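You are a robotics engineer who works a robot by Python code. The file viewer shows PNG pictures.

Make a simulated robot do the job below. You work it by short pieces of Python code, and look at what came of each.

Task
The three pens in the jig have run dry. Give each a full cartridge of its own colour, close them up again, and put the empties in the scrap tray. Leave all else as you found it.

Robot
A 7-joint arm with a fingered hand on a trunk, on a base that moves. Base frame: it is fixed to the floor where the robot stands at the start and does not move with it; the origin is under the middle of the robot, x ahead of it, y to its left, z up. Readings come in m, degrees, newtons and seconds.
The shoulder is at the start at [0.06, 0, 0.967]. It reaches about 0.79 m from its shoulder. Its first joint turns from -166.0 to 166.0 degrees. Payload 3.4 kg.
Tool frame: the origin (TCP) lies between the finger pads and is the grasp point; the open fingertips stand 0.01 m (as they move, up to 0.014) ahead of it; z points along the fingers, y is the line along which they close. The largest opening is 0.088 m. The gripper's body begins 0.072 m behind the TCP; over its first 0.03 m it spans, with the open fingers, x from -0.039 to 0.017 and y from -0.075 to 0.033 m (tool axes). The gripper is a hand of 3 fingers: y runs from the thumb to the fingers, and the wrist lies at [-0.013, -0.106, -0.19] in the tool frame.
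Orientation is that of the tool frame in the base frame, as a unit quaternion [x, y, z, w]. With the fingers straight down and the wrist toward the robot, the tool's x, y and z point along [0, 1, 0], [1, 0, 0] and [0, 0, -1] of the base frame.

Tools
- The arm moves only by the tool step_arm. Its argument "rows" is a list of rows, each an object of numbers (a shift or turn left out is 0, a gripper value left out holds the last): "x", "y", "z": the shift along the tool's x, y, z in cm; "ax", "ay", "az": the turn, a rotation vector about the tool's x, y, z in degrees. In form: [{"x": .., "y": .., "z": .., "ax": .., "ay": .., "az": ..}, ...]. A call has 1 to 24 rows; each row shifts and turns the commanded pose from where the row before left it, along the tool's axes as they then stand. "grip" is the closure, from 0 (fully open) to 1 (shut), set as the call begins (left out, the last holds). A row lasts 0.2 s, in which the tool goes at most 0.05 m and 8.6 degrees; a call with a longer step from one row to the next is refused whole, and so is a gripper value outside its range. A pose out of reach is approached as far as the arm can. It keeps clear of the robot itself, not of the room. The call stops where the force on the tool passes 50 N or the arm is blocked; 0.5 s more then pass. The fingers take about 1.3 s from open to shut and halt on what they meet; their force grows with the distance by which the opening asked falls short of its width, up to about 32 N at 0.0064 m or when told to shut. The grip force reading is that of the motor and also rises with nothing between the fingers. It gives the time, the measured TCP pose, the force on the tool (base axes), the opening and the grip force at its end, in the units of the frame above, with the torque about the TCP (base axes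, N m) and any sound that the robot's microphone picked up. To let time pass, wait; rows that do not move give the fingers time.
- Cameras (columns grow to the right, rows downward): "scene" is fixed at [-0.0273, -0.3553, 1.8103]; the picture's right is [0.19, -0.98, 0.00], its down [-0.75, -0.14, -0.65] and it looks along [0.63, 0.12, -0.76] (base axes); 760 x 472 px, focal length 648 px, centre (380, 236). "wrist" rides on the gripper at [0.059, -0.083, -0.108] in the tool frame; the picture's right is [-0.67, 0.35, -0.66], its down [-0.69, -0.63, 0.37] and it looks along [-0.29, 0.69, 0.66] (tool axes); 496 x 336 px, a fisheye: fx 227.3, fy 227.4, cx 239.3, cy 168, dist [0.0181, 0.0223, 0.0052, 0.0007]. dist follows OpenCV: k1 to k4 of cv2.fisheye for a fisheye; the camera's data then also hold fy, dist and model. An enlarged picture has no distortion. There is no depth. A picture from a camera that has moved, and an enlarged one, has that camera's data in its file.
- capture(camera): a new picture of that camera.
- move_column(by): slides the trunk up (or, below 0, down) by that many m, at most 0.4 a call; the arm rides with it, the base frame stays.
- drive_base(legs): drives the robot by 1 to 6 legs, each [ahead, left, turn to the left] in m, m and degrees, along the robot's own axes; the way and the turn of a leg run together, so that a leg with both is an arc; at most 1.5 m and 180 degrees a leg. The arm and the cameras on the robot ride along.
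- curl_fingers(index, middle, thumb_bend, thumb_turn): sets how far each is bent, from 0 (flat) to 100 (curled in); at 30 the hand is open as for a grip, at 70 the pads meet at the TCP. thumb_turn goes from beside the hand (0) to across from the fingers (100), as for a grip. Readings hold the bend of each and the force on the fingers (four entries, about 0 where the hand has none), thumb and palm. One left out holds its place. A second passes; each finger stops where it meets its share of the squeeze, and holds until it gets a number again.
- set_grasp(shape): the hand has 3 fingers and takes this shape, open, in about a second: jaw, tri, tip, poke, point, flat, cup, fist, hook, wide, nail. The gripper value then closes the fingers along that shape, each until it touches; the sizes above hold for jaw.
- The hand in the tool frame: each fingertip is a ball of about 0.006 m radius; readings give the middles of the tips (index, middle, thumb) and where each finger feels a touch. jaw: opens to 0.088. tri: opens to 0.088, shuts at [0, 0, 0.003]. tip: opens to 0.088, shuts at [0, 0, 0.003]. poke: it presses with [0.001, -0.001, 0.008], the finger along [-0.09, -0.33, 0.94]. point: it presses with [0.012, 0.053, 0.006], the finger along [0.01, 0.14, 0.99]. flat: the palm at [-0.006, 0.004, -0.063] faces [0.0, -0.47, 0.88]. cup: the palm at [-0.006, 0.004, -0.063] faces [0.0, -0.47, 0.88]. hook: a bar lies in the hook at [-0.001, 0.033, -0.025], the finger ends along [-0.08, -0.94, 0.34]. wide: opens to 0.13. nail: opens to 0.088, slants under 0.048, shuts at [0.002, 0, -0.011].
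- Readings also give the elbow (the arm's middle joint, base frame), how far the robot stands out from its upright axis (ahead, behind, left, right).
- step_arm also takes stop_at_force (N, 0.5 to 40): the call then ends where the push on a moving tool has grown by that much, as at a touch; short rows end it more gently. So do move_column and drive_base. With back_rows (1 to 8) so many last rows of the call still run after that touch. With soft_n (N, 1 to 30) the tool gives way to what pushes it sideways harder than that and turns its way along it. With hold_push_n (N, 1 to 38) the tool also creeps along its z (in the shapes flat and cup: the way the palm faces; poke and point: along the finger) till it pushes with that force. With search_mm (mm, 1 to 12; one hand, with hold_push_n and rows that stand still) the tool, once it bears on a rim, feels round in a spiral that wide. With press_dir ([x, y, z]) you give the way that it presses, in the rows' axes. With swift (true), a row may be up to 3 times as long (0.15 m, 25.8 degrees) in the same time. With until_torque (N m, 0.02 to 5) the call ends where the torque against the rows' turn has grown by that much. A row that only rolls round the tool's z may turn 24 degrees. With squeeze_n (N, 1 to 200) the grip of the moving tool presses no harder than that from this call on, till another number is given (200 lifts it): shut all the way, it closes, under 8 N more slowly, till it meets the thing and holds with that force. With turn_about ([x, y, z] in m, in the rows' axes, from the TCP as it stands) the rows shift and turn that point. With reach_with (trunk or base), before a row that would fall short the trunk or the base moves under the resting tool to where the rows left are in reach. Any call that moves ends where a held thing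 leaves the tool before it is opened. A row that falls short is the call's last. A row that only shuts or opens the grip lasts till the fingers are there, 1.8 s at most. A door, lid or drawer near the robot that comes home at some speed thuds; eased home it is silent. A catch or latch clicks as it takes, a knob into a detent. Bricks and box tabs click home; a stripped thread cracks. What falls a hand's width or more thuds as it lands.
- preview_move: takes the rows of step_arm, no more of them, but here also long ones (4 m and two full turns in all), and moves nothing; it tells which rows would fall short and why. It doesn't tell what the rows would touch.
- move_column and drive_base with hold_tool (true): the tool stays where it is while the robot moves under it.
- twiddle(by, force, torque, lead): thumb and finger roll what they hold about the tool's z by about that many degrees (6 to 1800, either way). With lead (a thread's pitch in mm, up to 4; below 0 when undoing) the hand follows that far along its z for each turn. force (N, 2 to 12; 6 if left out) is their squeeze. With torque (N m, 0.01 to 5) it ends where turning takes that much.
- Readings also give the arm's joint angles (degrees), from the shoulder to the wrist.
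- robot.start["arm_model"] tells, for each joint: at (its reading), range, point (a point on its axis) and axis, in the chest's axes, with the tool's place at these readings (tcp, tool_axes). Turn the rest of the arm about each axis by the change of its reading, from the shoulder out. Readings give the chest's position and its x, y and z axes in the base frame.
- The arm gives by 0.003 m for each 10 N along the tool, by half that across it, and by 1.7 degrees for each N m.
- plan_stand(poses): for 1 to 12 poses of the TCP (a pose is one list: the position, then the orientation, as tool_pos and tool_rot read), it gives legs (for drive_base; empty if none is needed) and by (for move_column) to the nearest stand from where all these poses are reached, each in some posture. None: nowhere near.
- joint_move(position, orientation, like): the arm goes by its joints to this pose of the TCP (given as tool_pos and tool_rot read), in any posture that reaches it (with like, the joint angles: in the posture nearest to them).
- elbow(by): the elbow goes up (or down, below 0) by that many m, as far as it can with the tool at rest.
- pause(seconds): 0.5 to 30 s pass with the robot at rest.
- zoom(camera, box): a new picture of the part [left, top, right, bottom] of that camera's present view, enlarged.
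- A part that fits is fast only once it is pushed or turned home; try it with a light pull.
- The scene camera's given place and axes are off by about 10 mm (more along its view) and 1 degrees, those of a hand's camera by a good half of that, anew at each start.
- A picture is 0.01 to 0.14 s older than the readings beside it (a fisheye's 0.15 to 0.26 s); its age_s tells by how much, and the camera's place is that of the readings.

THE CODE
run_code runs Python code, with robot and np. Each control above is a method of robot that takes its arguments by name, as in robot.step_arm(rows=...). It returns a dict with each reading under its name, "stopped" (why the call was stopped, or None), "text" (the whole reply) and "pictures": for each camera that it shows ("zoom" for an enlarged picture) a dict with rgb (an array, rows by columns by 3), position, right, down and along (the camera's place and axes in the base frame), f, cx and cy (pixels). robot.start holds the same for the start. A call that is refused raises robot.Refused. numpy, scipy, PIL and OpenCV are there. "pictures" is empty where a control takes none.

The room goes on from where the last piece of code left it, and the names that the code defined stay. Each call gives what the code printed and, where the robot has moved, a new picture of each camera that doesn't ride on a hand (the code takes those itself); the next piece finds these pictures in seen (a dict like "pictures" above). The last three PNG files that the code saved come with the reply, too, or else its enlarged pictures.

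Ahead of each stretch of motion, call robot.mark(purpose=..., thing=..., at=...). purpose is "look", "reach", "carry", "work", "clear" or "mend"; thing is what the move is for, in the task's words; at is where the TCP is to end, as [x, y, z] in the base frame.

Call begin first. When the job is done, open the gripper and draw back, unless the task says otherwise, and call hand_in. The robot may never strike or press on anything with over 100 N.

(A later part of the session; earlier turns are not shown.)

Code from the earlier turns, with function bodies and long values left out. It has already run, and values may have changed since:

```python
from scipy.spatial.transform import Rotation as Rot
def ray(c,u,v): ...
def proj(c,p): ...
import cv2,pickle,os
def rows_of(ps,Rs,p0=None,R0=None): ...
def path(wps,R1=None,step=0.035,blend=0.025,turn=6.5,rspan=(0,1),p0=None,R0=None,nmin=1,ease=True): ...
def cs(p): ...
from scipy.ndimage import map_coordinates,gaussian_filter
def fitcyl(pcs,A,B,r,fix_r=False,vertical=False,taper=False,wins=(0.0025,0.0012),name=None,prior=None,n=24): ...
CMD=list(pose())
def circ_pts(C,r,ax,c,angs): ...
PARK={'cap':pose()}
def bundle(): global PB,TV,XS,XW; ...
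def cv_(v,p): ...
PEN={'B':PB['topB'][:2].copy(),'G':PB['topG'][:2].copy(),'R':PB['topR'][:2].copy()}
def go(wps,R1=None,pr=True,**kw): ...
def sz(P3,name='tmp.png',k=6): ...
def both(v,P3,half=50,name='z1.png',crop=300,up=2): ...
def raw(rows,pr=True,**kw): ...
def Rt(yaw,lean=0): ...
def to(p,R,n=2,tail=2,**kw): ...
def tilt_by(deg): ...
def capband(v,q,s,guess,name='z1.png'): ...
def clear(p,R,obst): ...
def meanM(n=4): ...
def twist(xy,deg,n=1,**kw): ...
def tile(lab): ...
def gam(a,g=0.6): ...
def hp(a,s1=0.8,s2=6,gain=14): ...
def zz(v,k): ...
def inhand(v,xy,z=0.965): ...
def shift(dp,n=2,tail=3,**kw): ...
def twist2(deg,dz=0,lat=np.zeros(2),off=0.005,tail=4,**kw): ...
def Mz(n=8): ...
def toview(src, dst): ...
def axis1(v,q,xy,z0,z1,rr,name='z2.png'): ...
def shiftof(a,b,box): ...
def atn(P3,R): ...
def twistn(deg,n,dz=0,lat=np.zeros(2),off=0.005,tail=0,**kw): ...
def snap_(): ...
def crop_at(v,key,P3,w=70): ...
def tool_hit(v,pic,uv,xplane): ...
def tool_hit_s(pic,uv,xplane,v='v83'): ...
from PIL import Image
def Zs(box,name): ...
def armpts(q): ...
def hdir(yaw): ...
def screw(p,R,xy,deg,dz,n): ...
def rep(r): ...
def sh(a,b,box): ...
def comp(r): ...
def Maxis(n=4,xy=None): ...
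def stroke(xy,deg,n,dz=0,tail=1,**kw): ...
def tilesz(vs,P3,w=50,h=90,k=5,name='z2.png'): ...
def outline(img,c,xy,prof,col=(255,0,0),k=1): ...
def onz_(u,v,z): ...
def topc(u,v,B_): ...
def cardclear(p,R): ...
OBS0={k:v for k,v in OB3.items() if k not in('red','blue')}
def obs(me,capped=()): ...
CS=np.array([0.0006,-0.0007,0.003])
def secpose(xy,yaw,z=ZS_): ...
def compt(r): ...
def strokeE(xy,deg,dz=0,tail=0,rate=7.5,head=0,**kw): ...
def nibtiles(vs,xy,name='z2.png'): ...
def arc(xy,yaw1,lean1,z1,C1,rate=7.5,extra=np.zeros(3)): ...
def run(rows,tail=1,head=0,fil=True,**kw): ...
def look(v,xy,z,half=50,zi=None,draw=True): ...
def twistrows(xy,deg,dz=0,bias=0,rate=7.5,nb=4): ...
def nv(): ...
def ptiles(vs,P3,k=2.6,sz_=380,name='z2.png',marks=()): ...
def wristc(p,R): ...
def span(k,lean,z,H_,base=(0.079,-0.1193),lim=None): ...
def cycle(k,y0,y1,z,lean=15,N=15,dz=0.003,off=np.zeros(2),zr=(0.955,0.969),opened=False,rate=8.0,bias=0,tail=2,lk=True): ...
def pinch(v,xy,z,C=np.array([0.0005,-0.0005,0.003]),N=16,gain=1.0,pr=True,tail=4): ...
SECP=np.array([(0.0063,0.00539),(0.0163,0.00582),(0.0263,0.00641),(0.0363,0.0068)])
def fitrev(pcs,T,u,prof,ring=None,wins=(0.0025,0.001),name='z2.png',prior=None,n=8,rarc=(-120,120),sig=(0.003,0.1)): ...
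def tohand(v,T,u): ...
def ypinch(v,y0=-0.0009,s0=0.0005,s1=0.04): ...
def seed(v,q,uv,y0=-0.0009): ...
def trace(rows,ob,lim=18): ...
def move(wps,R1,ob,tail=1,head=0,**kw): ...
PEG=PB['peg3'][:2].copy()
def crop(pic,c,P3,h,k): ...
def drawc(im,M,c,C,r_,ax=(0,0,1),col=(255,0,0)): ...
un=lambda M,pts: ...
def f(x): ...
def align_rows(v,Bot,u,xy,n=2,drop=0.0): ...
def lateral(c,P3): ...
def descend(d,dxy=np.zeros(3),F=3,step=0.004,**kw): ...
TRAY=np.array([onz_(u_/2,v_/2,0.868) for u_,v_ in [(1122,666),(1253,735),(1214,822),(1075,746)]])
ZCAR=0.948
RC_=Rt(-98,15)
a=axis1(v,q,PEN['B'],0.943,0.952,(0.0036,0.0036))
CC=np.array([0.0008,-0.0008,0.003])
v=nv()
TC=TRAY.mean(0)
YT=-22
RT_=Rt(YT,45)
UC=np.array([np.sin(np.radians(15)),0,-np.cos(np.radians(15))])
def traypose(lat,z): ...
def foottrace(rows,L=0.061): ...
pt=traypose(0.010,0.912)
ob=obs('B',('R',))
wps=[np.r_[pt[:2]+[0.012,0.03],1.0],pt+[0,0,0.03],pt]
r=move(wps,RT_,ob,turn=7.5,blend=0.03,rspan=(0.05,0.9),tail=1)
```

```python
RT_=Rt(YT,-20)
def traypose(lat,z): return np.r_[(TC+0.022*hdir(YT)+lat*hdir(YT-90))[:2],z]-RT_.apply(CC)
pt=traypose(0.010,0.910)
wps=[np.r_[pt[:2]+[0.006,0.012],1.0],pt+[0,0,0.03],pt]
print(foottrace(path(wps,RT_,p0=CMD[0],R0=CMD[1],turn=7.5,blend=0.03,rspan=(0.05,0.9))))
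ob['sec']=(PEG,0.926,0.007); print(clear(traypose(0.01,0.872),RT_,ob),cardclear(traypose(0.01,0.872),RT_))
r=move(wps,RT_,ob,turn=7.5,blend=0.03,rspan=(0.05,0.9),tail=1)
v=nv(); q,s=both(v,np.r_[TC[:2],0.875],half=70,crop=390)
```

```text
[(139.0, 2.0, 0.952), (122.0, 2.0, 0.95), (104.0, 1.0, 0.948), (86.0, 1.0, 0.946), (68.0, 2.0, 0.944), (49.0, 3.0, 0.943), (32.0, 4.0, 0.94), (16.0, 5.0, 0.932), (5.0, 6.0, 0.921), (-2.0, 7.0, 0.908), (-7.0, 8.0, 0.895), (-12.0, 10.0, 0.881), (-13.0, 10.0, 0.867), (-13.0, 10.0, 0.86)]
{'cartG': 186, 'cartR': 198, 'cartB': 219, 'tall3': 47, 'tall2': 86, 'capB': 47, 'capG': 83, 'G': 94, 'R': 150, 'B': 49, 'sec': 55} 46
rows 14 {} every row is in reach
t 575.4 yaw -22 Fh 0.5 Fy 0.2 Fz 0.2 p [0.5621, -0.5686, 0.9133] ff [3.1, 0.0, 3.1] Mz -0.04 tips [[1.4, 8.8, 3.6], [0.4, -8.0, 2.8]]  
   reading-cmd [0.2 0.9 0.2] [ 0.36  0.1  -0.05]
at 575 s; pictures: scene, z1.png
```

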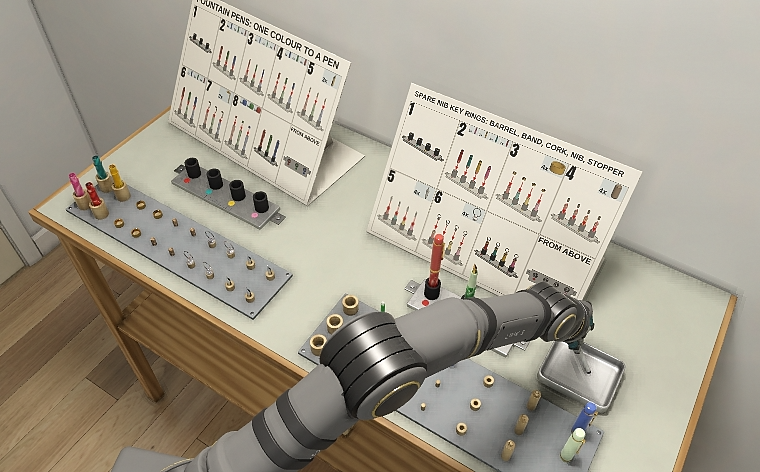

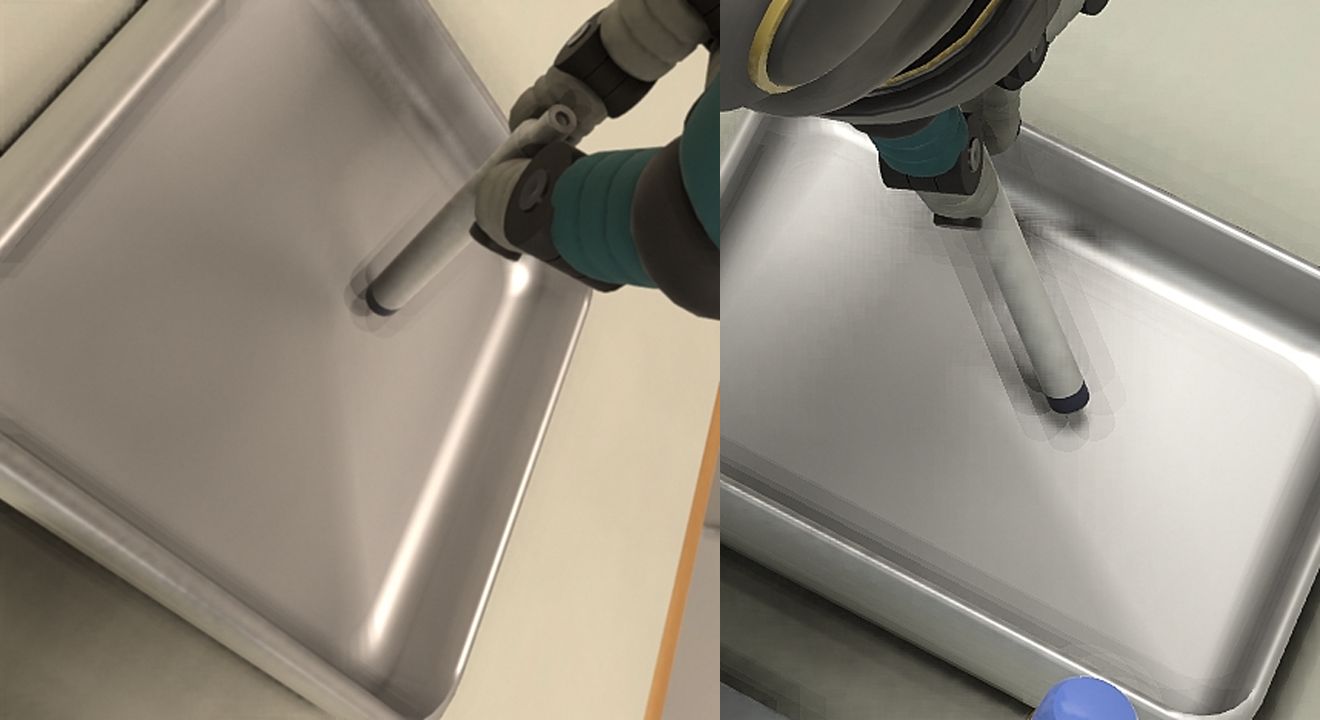

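```python
r=descend(0.034,F=3,step=0.005)
v=nv(); q,s=both(v,np.r_[TC[:2],0.865],half=70,crop=390)
```

```text
t 577.4 yaw -22 Fh -0.1 Fy 0.5 Fz 0.2 p [0.5618, -0.5687, 0.8772] ff [2.8, 0.1, 3.1] Mz -0.01 tips [[1.4, 8.8, 3.6], [-0.5, -7.2, 4.0]]
at 577 s; pictures: scene, z1.png
```

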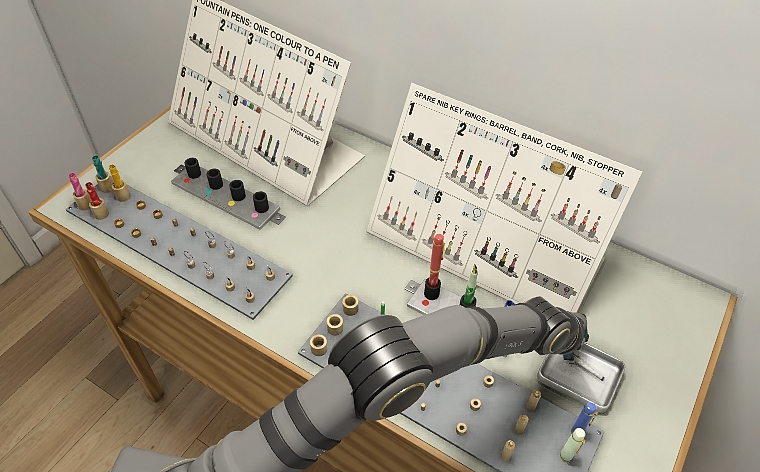

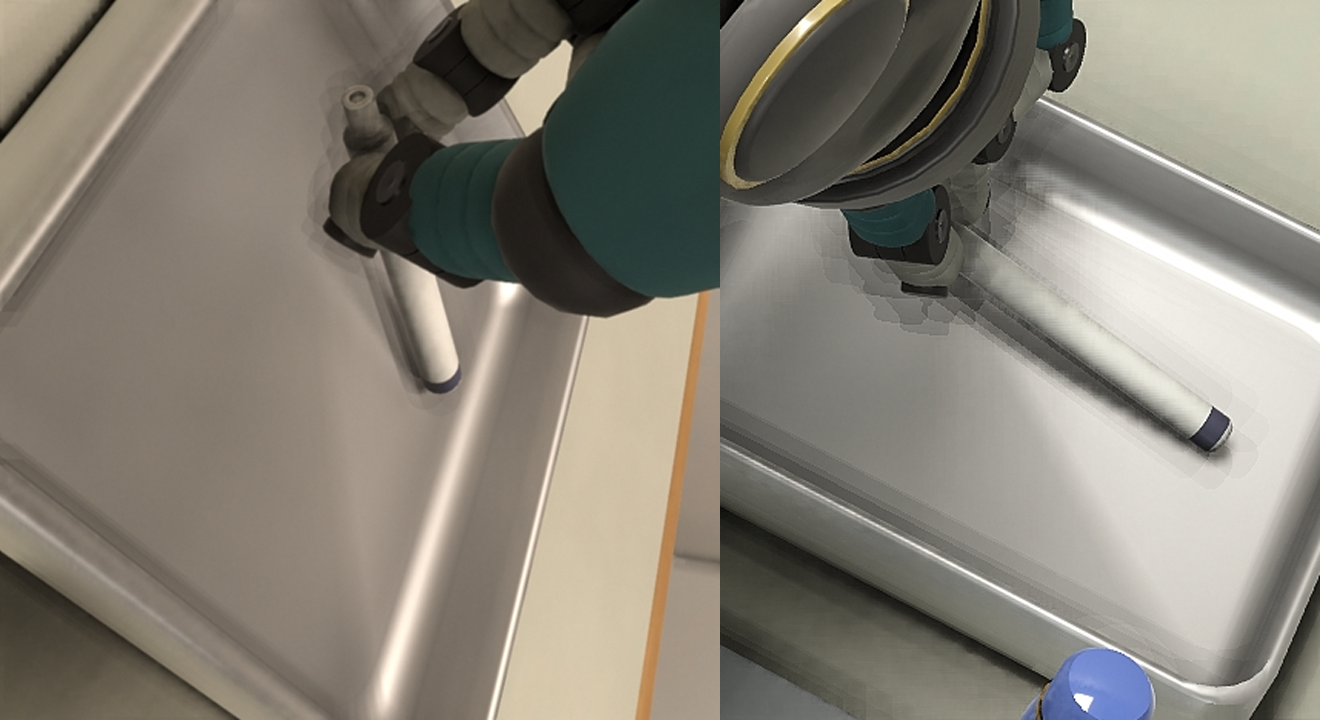

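```python
ZFULL=0.9318-0.0122
def obs2(skip=(),capped=('R',),pens=None):
    o={k:v for k,v in OBS0.items() if k not in skip}; o['tall1']=(np.array([0.376,-0.471]),0.905,0.007)
    for k in 'BGR':
        if k in skip: continue
        o[k]=(PEN[k],(pens or {}).get(k,1.022 if k in capped else 1.002),0.011 if k in capped else 0.007)
    if 'sec' not in skip: o['sec']=(PEG,0.926,0.007)
    return o
pF=np.r_[PB['cartB'][:2],ZFULL]-RC_.apply(CS)
robot.mark(purpose='clear',thing='empty cartridge of the blue pen',at=(CMD[0]+[0,0,0.05]).round(4).tolist())
r=raw([{}]*2,pr=False,grip=0.76); print(compt(r))
robot.mark(purpose='reach',thing='full blue cartridge',at=pF.round(4).tolist())
r=move([CMD[0]+[-0.005,0,0.09],np.r_[0.49,-0.40,0.995],pF+[0,0,0.055],pF],RC_,obs2(('cartB',),pens={'B':0.94}),step=0.04,turn=7.5,blend=[0.05,0.08,0.035],rspan=(0.1,0.85),tail=2)
v=nv(); q,s=both(v,np.r_[PB['cartB'][:2],0.915],half=45)
```

```text
t 579.2 yaw -22 Fh -0.2 Fy 0.1 Fz -0.0 p [0.5618, -0.5686, 0.8771] ff [0.0, 0.0, 0.0] Mz 0.01 tips [[0.1, 16.2, 2.0], [-0.3, -18.5, 2.8]]  
rows 16 {} every row is in reach
t 583.0 yaw -98 Fh 0.5 Fy -0.4 Fz -0.4 p [0.4705, -0.2086, 0.9222] ff [0.1, 0.0, 0.0] Mz -0.03 tips [[0.1, 16.2, 2.0], [-0.3, -18.5, 2.8]]  
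   reading-cmd [-1.6  2.5 -0.1] [0.03 0.25 0.02]
at 583 s; pictures: scene, z1.png
```

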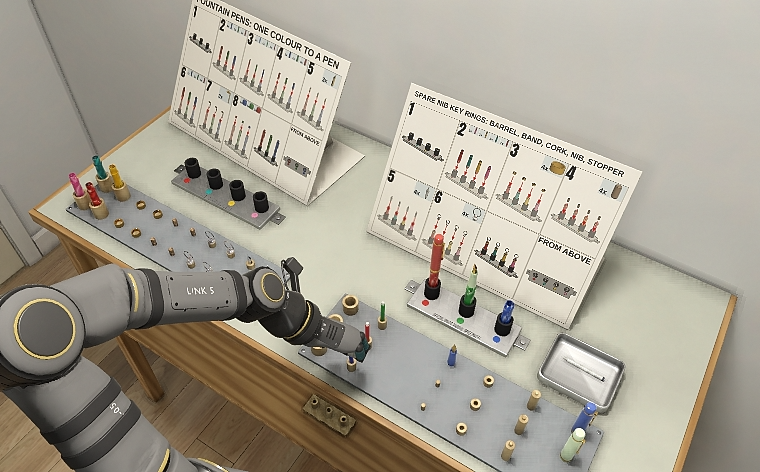

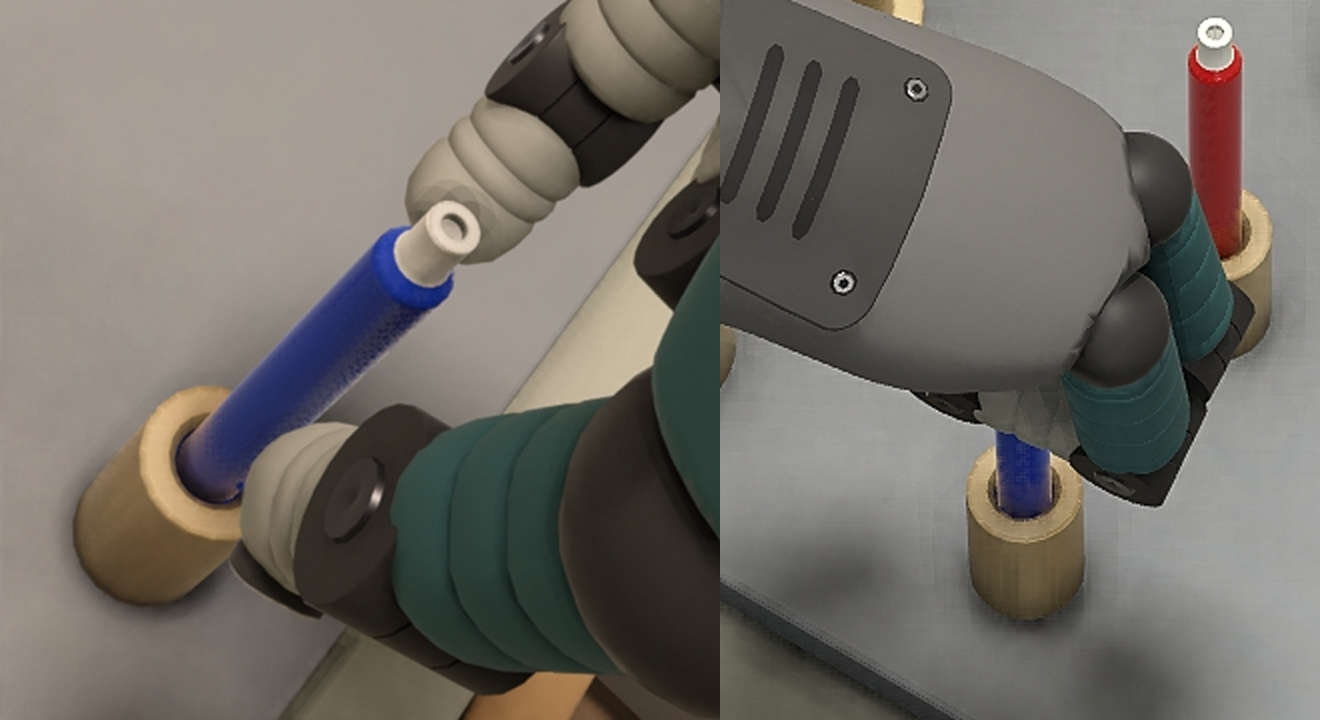

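```python
def neck(v,q,xy,z,name='z3.png'):
    """centre of a cartridge's mouth: the dark hole inside the white ring"""
    c_=cv_(v,q); uv=proj(c_,np.r_[xy,z]); g=cv2.cvtColor(q['rgb'],cv2.COLOR_RGB2GRAY).astype(np.float32); px=c_['f']/np.linalg.norm(np.r_[xy,z]-c_['position'])
    T_=np.zeros((61,61),np.float32); P_=circ_pts(np.r_[xy,z],0.0022,(0,0,1),c_,np.arange(0,360,10))-uv+30; P2=circ_pts(np.r_[xy,z],0.0011,(0,0,1),c_,np.arange(0,360,10))-uv+30
    cv2.fillPoly(T_,[np.round(P_*16).astype(np.int32)],1.0,cv2.LINE_8,4); cv2.fillPoly(T_,[np.round(P2*16).astype(np.int32)],0,cv2.LINE_8,4)
    h=int(px*0.003)+1; T_=T_[30-h:31+h,30-h:31+h]; w=int(px*0.005); x0,y0=int(round(uv[0]))-w-h,int(round(uv[1]))-w-h
    m=cv2.matchTemplate(g[y0:y0+2*(w+h)+1,x0:x0+2*(w+h)+1],T_,cv2.TM_CCOEFF_NORMED); _,mx,_,l=cv2.minMaxLoc(m); uv2=np.array([x0+l[0]+h,y0+l[1]+h],float)
    o,d=ray(c_,*uv2); C=o+d*(z-o[2])/d[2]; im,M=crop(q,c_,C,200,4); drawc(im,M,c_,C,0.0023); Image.fromarray(im).save(name); print('mouth',C,round(mx,2)); return C
Cn=neck(v,q,PB['cartB'][:2],0.9318)
a=axis1(v,q,Cn[:2],0.905,0.922,(0.0036,0.0036)); print(a,inhand(v,a,ZFULL))
```

```text
mouth [ 0.4744 -0.213   0.9318] 0.78
fit [ 0.4745 -0.213   0.905 ] [ 0.4745 -0.213   0.922 ] dia mm [6.8622 7.0845] n 48 inl 48 tilt [0. 0.]
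[ 0.4745 -0.213 ] [2.96 3.05 3.41]
at 583 s; pictures: z3.png, z2.png
```

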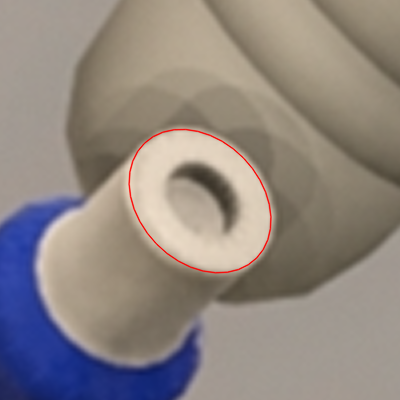

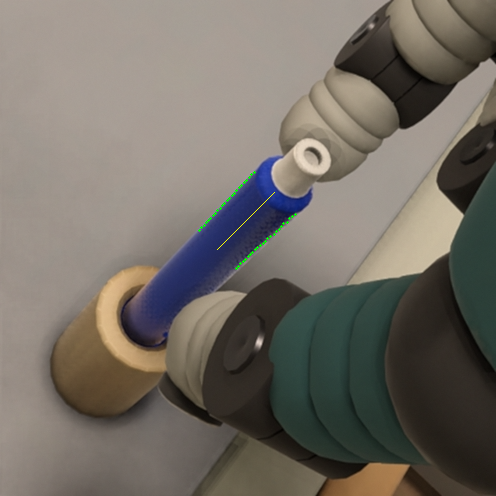

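```python
a=a+np.array([0.0002,0.0006])
AX=pinch(v,a,ZFULL,C=CC,N=6,tail=6)
v=nv(); q,s=both(v,np.r_[PB['cartB'][:2],0.91],half=45)
```

```text
shift [ 1.8 -3.5  0. ] t 585.8 yaw -98 Fh 0.2 Fy -0.1 Fz 0.1 p [0.4737, -0.214, 0.9213] ff [1.9, 0.0, 2.7] Mz 0.02 tips [[1.0, 8.6, 2.6], [-0.6, -7.6, 2.3]]
at 586 s; pictures: scene, z1.png
```

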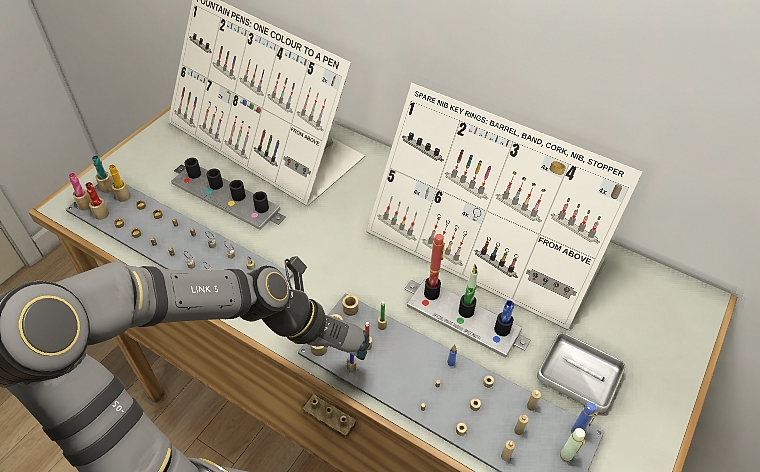

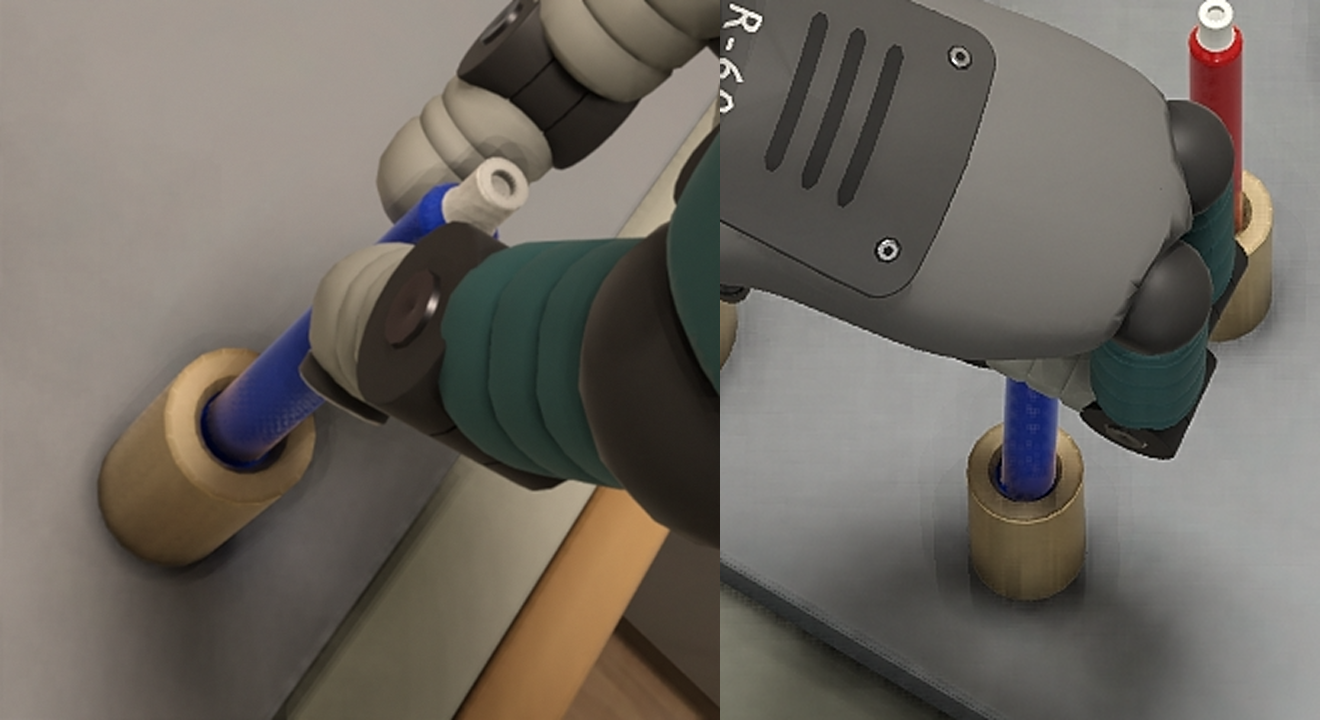

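```python
pH=np.r_[PEN['B'],1.009]-RC_.apply(CC)
robot.mark(purpose='carry',thing='full blue cartridge',at=(np.r_[PEN['B'],ZCAR]-RC_.apply(CC)).round(4).tolist())
p_=CMD[0]+[0,0.0012,0]
rows=rows_of([p_+[0,0,0.004],p_+[0,0,0.013],p_+[0,0,0.026]],[CMD[1]]*3,CMD[0],CMD[1])
rows+=path([p_+[0,0,0.1],np.r_[0.55,-0.41,1.022],pH+[0,0,0.008],pH],RC_,p0=p_+[0,0,0.026],R0=CMD[1],step=0.03,blend=[0.04,0.05,0.02],ease=True)
print(len(rows),trace(rows,obs2(('cartB','B'))))
r=run(rows,head=1,tail=2)
v=nv(); q,s=look(v,PEN['B'],0.968,half=55,zi=1.009,draw=False)
```

```text
16 {}
t 590.1 yaw -98 Fh 0.2 Fy -0.2 Fz 0.3 p [0.5976, -0.4505, 1.0105] ff [2.6, 0.1, 2.6] Mz 0.02 tips [[1.0, 8.6, 2.6], [0.5, -6.7, 3.2]]  
   reading-cmd [-0.3  0.3 -1.2] [0.13 0.13 0.03]
resect ['gdot', 'bdot'] [ 0.5973 -0.4502  1.0109] [-0.3  0.3 -0.2] [0.01 0.01 0.  ] res [ 0.3 -0.2 -0.2  0.5]
v139 TV-CMD [-0.6  0.5 -0.6] inhand [ 1.68 -0.31  2.38]
at 590 s; pictures: scene, z1.png
```

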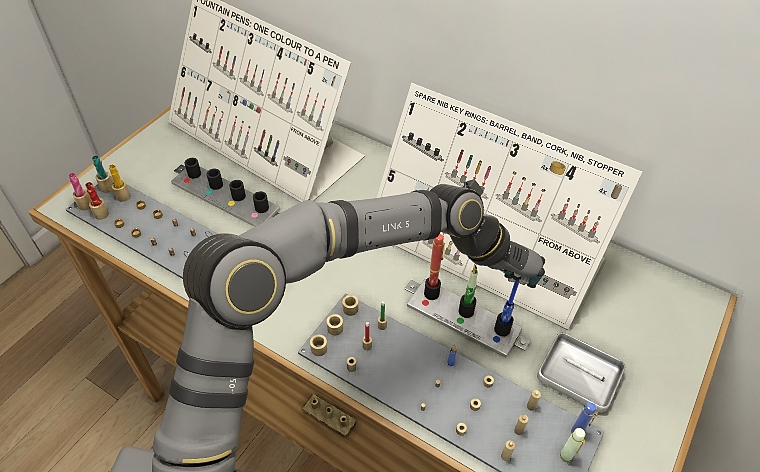

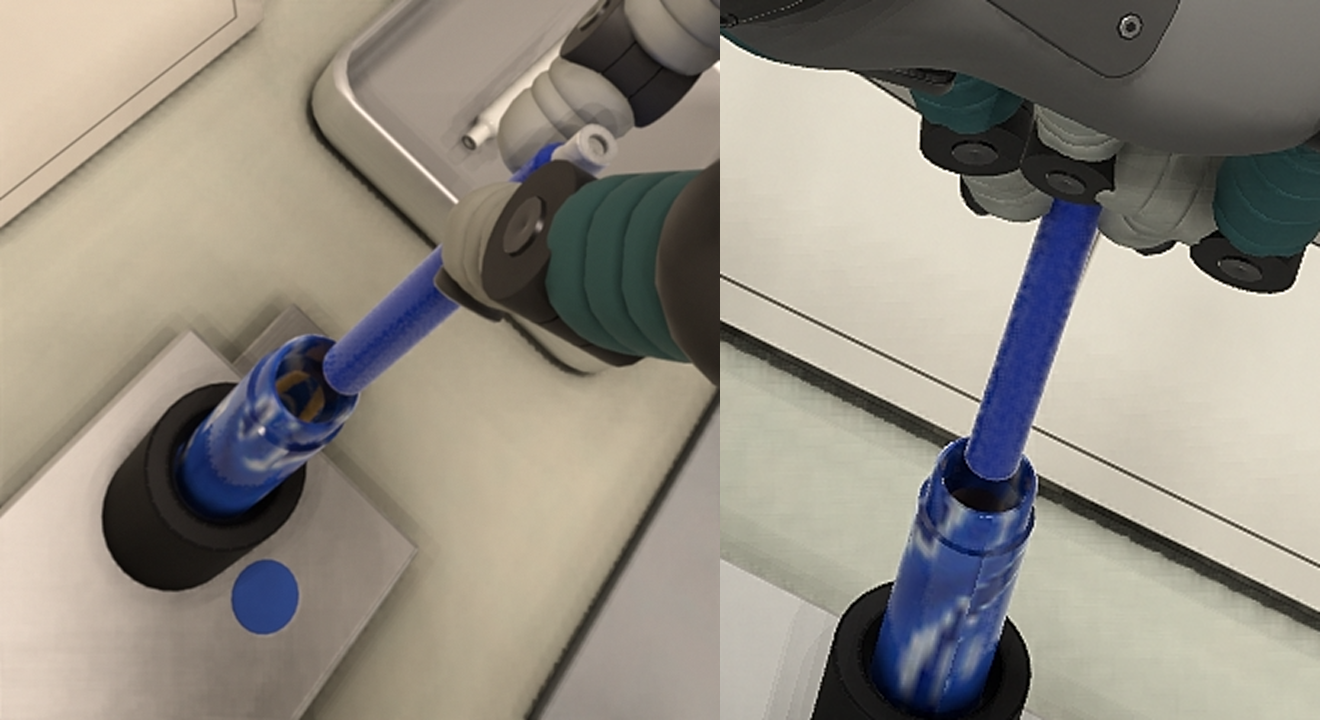

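```python
cq,csc=cv_(v,q),cs(s)
A,B,rr=fitcyl([(q,cq),(s,csc)],np.r_[PEN['B']+[-0.003,0],0.957],np.r_[PEN['B']+[-0.003,0],0.985],0.00365,wins=(0.002,0.001),name='z2.png')
Ab,Bb,_=fitcyl([(q,cq),(s,csc)],np.r_[PEN['B'],0.905],np.r_[PEN['B'],0.928],0.0077,vertical=True,taper=True,wins=(0.0015,0.0008),name='z3.png')
```

```text
fit [ 0.5977 -0.45    0.957 ] [ 0.5972 -0.4505  0.985 ] dia mm [6.9896 6.9896] n 95 inl 94 tilt [-1.0012 -0.9544]
fit [ 0.5998 -0.4501  0.905 ] [ 0.5998 -0.4501  0.928 ] dia mm [16.2367 15.0111] n 92 inl 66 tilt [0. 0.]
at 590 s; pictures: z2.png, z3.png
```

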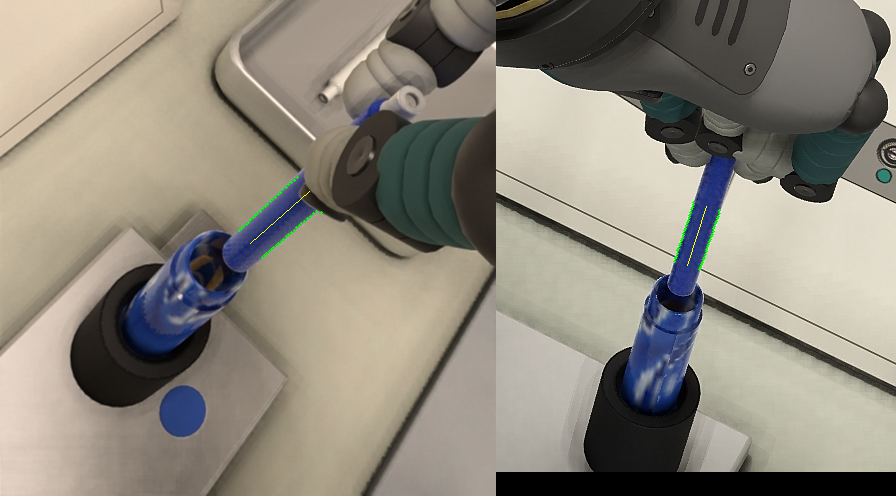

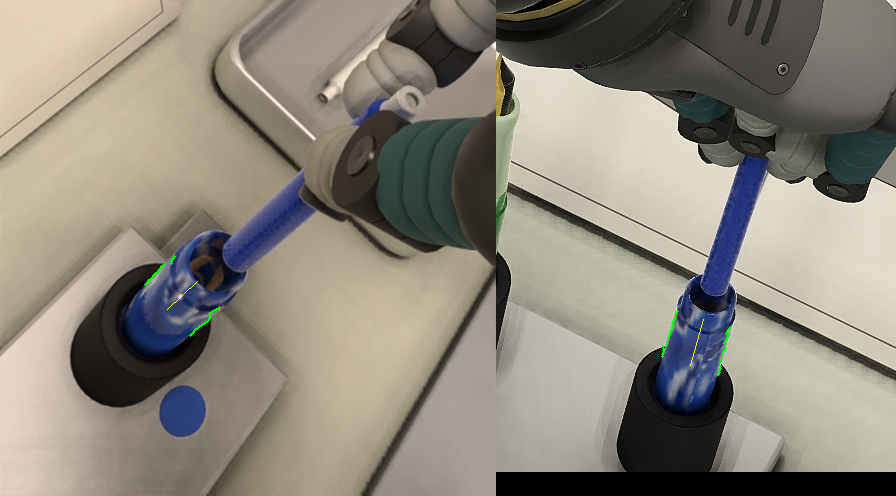

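```python
u=(B-A)/np.linalg.norm(B-A); Bot=A+u*(0.949-A[2])/u[2]; p1,R1=align_rows(v,Bot,u,(Ab[:2]+PEN['B'])/2,drop=0.002); print(np.round((p1-CMD[0])*1000,1))
r=to(p1,R1,n=2,tail=0,pr=False)
r=descend(0.063,F=1.6,step=0.005)
v=nv(); q,s=look(v,PEN['B'],0.948,half=40,zi=ZCAR,draw=False)
```

```text
[ 2.9  0.8 -2. ]
t 594.2 yaw -98 Fh -0.2 Fy -0.7 Fz 0.7 p [0.6001, -0.4499, 0.9484] ff [2.9, 0.1, 3.4] Mz -0.03 tips [[1.0, 8.6, 2.6], [0.5, -6.7, 3.2]]  stopped in row 13: the force on the tool changed by as much as was asked; the commanded pose now lies on the row's line, as far along as the tool got
resect ['gdot', 'bdot'] [ 0.6008 -0.4499  0.9479] [ 0.5  0.2 -0.3] [-0.   -0.01 -0.04] res [-1.  -0.9  0.7  1. ]
v140 TV-CMD [ 0.1  0.1 -0.5] inhand [-1.17  0.49 -0.37]
at 594 s; pictures: scene, z1.png
```

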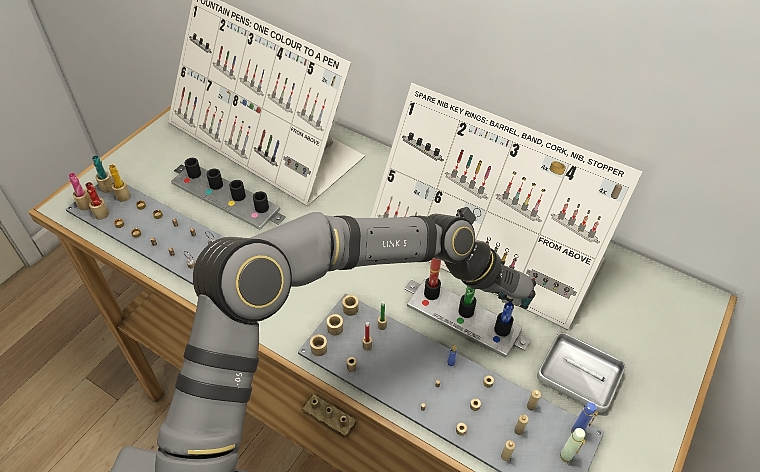

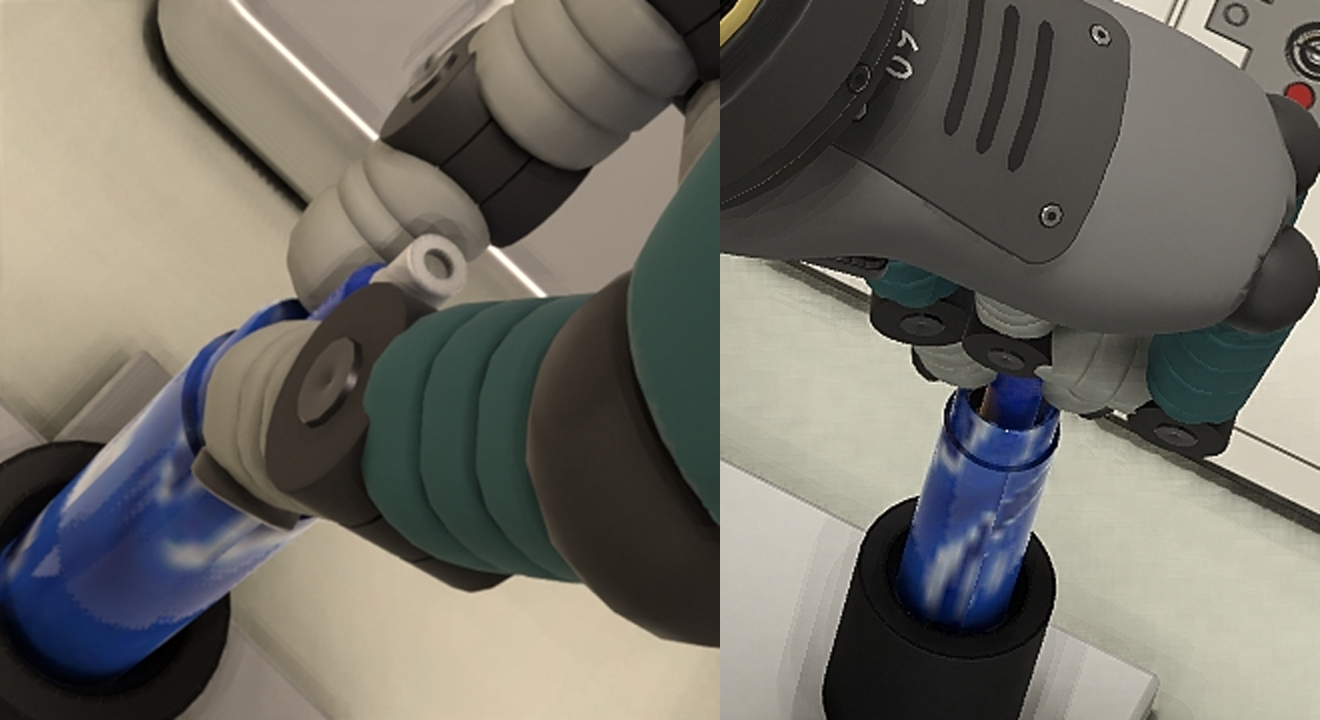

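```python
Cn=neck(v,q,PEN['B'],0.9595)
PEGT=np.array([0.5177,-0.3719]); RG_=Rt(-100,15)
ZPK=PARK['secB'][0][2]-0.003; print(ZPK)
pG=np.r_[PEGT,ZPK]-RG_.apply(CS)
robot.mark(purpose='reach',thing='grip section of the blue pen',at=pG.round(4).tolist())
r=move([CMD[0]+[0,0,0.035],np.r_[0.55,-0.42,0.985],pG+[0,0,0.065],pG],RG_,obs2(('sec','B','cartB')),head=2,tail=2,step=0.025,blend=0.02,rspan=(0.2,0.7),grip=0.74)
v=nv(); q,s=both(v,np.r_[PEGT,0.89],half=50)
s_=sz(np.r_[PEN['B'],0.945]); os.remove('tmp.png'); c_=cs(s_); im,M=crop(s_,c_,np.r_[PEN['B'],0.945],300,5); drawc(im,M,c_,np.r_[PEN['B'],0.9595],0.0023); Image.fromarray(im).save('z2.png')
```

```text
mouth [ 0.6003 -0.4506  0.9595] 0.66
0.8774
rows 10 {'G': 14} every row is in reach
t 598.3 yaw -100 Fh 0.1 Fy 0.3 Fz -0.3 p [0.5144, -0.372, 0.88] ff [0.1, 0.0, 0.1] Mz 0.01 tips [[0.2, 18.5, 3.3], [0.0, -17.8, 3.2]]  
   reading-cmd [-1.8  0.4 -0.1] [0.13 0.11 0.3 ]
at 598 s; pictures: scene, z3.png, z1.png, z2.png
```

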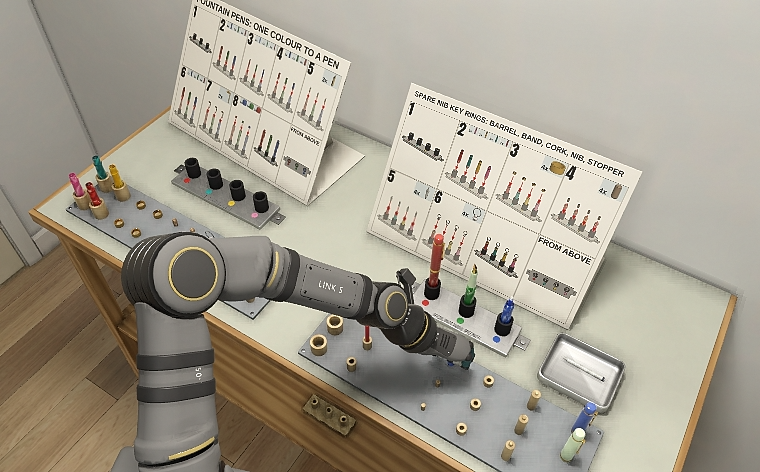

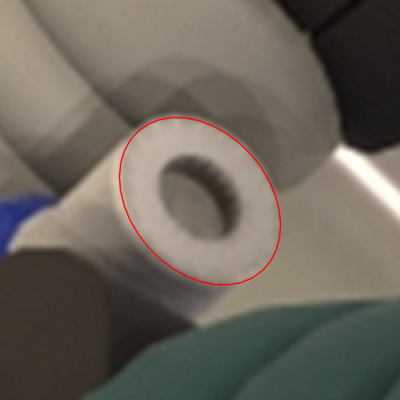

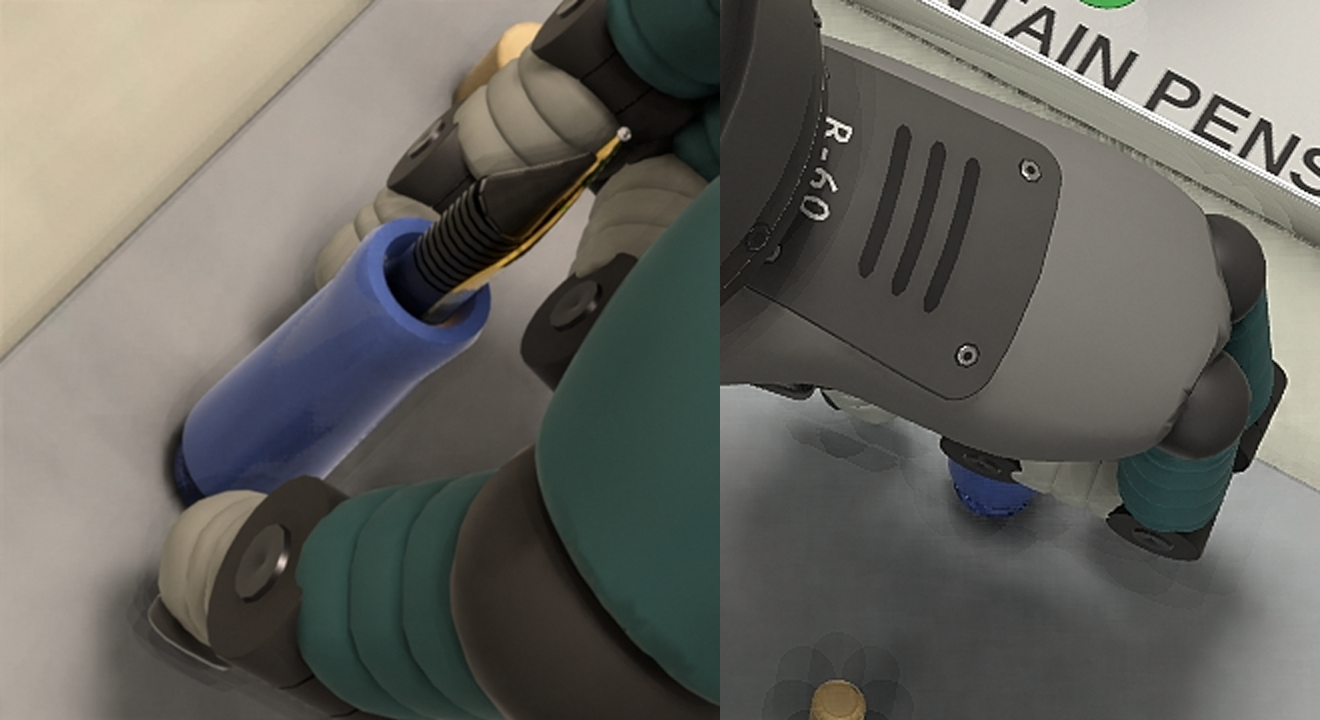

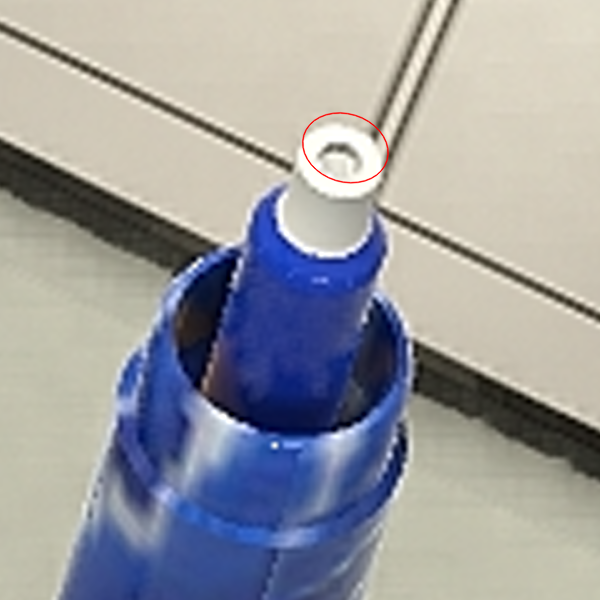

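```python
def ringfind(v,q,C0,r_=0.004365,R_=0.004,step=0.0005,pic='w'):
    """coarse search for the section's dark bore ring round a guess, in the plane across the view"""
    c_=cv_(v,q) if pic=='w' else cs(q); g=gaussian_filter(q['rgb'].astype(float).sum(2),0.8); d=C0-c_['position']; d/=np.linalg.norm(d)
    e1=np.cross(d,[0,0,1.]); e1/=np.linalg.norm(e1); e2=np.cross(e1,d); an=np.arange(-110,111,10)
    Pi=circ_pts(C0,r_-0.0004,(0,0,1),c_,an); Po=circ_pts(C0,r_+0.0005,(0,0,1),c_,an); u0=proj(c_,C0); best=(-1e9,None)
    for a_ in np.arange(-R_,R_+1e-9,step):
        for b_ in np.arange(-R_,R_+1e-9,step):
            C=C0+a_*e1+b_*e2; sh_=proj(c_,C)-u0; vi=map_coordinates(g,(Pi+sh_).T[::-1],order=1); vo=map_coordinates(g,(Po+sh_).T[::-1],order=1)
            sc_=np.mean(np.clip((vo-vi)/(vo+vi+30),-0.1,0.25))
            if sc_>best[0]: best=(sc_,C)
    print('ring score %.2f'%best[0],np.round((best[1]-C0)*1000,1)); return best[1]
cq=cv_(v,q); ZTOPP=0.8565+0.0415
C0=ringfind(v,q,np.r_[PEGT,ZTOPP])
T,u=fitrev([(q,cq)],C0,[0,0,1],SECP,ring=0.004365,wins=(0.001,0.0006),sig=(0.002,0.02))
print(inhand(v,(T-u*0.022)[:2],(T-u*0.022)[2]),TV[v][0])
```

```text
ring score 0.25 [-1.2 -2.3  2.3]
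top [ 0.5184 -0.3707  0.9038] tilt [-0.9 -2.3] n 62 inl 50
[ 3.34 -2.78 -1.11] [ 0.5154 -0.3721  0.8799]
at 598 s; pictures: z2.png
```

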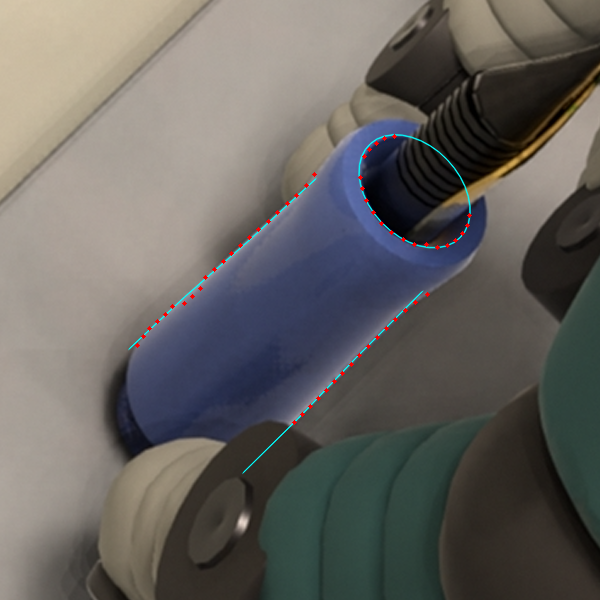

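```python
def onpeg(v,q,xy):
    cq=cv_(v,q); nl,dv=lateral(cq,np.r_[xy,0]); C0=ringfind(v,q,np.r_[xy,0.902])
    return fitrev([(q,cq)],C0,[0,0,1],SECP,ring=0.004365,wins=(0.001,0.0006),sig=(0.003,0.02),prior=lambda T,u:[((T-u*0.035)[:2]-xy)@dv[:2]/0.0002]*8+[u@dv/0.005]*8)
T,u=onpeg(v,q,PEGT); P_=T-u*0.0235; print(P_,inhand(v,P_[:2],P_[2]))
```

```text
ring score 0.25 [-0.2 -0.3  0.3]
top [ 0.5177 -0.3719  0.9025] tilt [ 0.1 -0. ] n 64 inl 41
[ 0.5177 -0.3718  0.879 ] [ 1.89 -0.61  1.48]
at 598 s; pictures: z2.png
```

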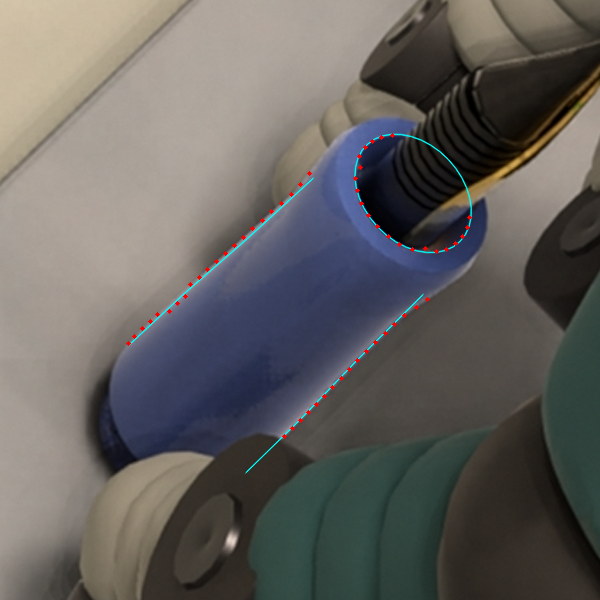

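```python
def pinch3(v,P3,C=np.array([0.0005,-0.0007,0.003]),N=10,tail=5):
    p,R=TV[v]; d=np.array(P3)-(p+R.apply(C)); r=shift(d,n=1,tail=tail,pr=False,grip=1.0,squeeze_n=N); print('shift',np.round(d*1000,1),compt(r)); return r
def upright(yaw,UH_):
    """hand orientation at this yaw that holds the hand-frame axis UH_ vertical"""
    R=Rt(yaw,15); u=R.apply(UH_); w=np.cross(u,[0,0,1.]); return Rot.from_rotvec(w/np.linalg.norm(w)*np.arcsin(np.linalg.norm(w)))*R
UHS=np.array([0.252,0.060,-0.966]); UHS/=np.linalg.norm(UHS)
r=pinch3(v,P_,N=10)
RS_=upright(-100,UHS); pS_=np.r_[PEN['B'],0.9595+0.005+0.022]-RS_.apply(CS)
robot.mark(purpose='carry',thing='grip section of the blue pen',at=(pS_-[0,0,0.03]).round(4).tolist())
p_=CMD[0].copy()
rows=rows_of([p_+[0,0,0.004],p_+[0,0,0.012],p_+[0,0,0.024]],[CMD[1]]*3,CMD[0],CMD[1])
rows+=path([p_+[0,0,0.11],np.r_[0.57,-0.44,1.0],pS_+[0,0,0.012],pS_],RS_,p0=p_+[0,0,0.024],R0=CMD[1],step=0.028,blend=[0.04,0.03,0.015])
print(len(rows),trace(rows,obs2(('cartB','B','sec'))))
r=run(rows,tail=2)
v=nv(); q,s=look(v,PEN['B'],0.975,half=55,zi=0.9865,draw=False)
```

```text
shift [ 0.9 -0.2  1.8] t 600.1 yaw -100 Fh 0.3 Fy 0.7 Fz 0.4 p [0.5172, -0.3708, 0.882] ff [4.8, 0.1, 4.0] Mz 0.0 tips [[0.1, 10.1, 3.9], [0.3, -10.6, 3.1]]  
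11 {'G': 29}
t 603.5 yaw -100 Fh -0.0 Fy 0.2 Fz 0.1 p [0.5989, -0.4504, 0.9902] ff [4.4, 0.0, 3.9] Mz 0.0 tips [[1.1, 9.8, 3.2], [0.0, -9.5, 1.6]]  
   reading-cmd [0.8 0.1 0.9] [-0.15  0.03  0.04]
resect ['bdot'] [ 0.5988 -0.4507  0.9898] [ 0.4 -0.  -0.1] [-0.   -0.01 -0.  ] res [-0.2 -0.1]
v142 TV-CMD [ 0.5 -0.2  0.3] inhand [-0.17 -0.8   3.29]
at 604 s; pictures: scene, z1.png
```

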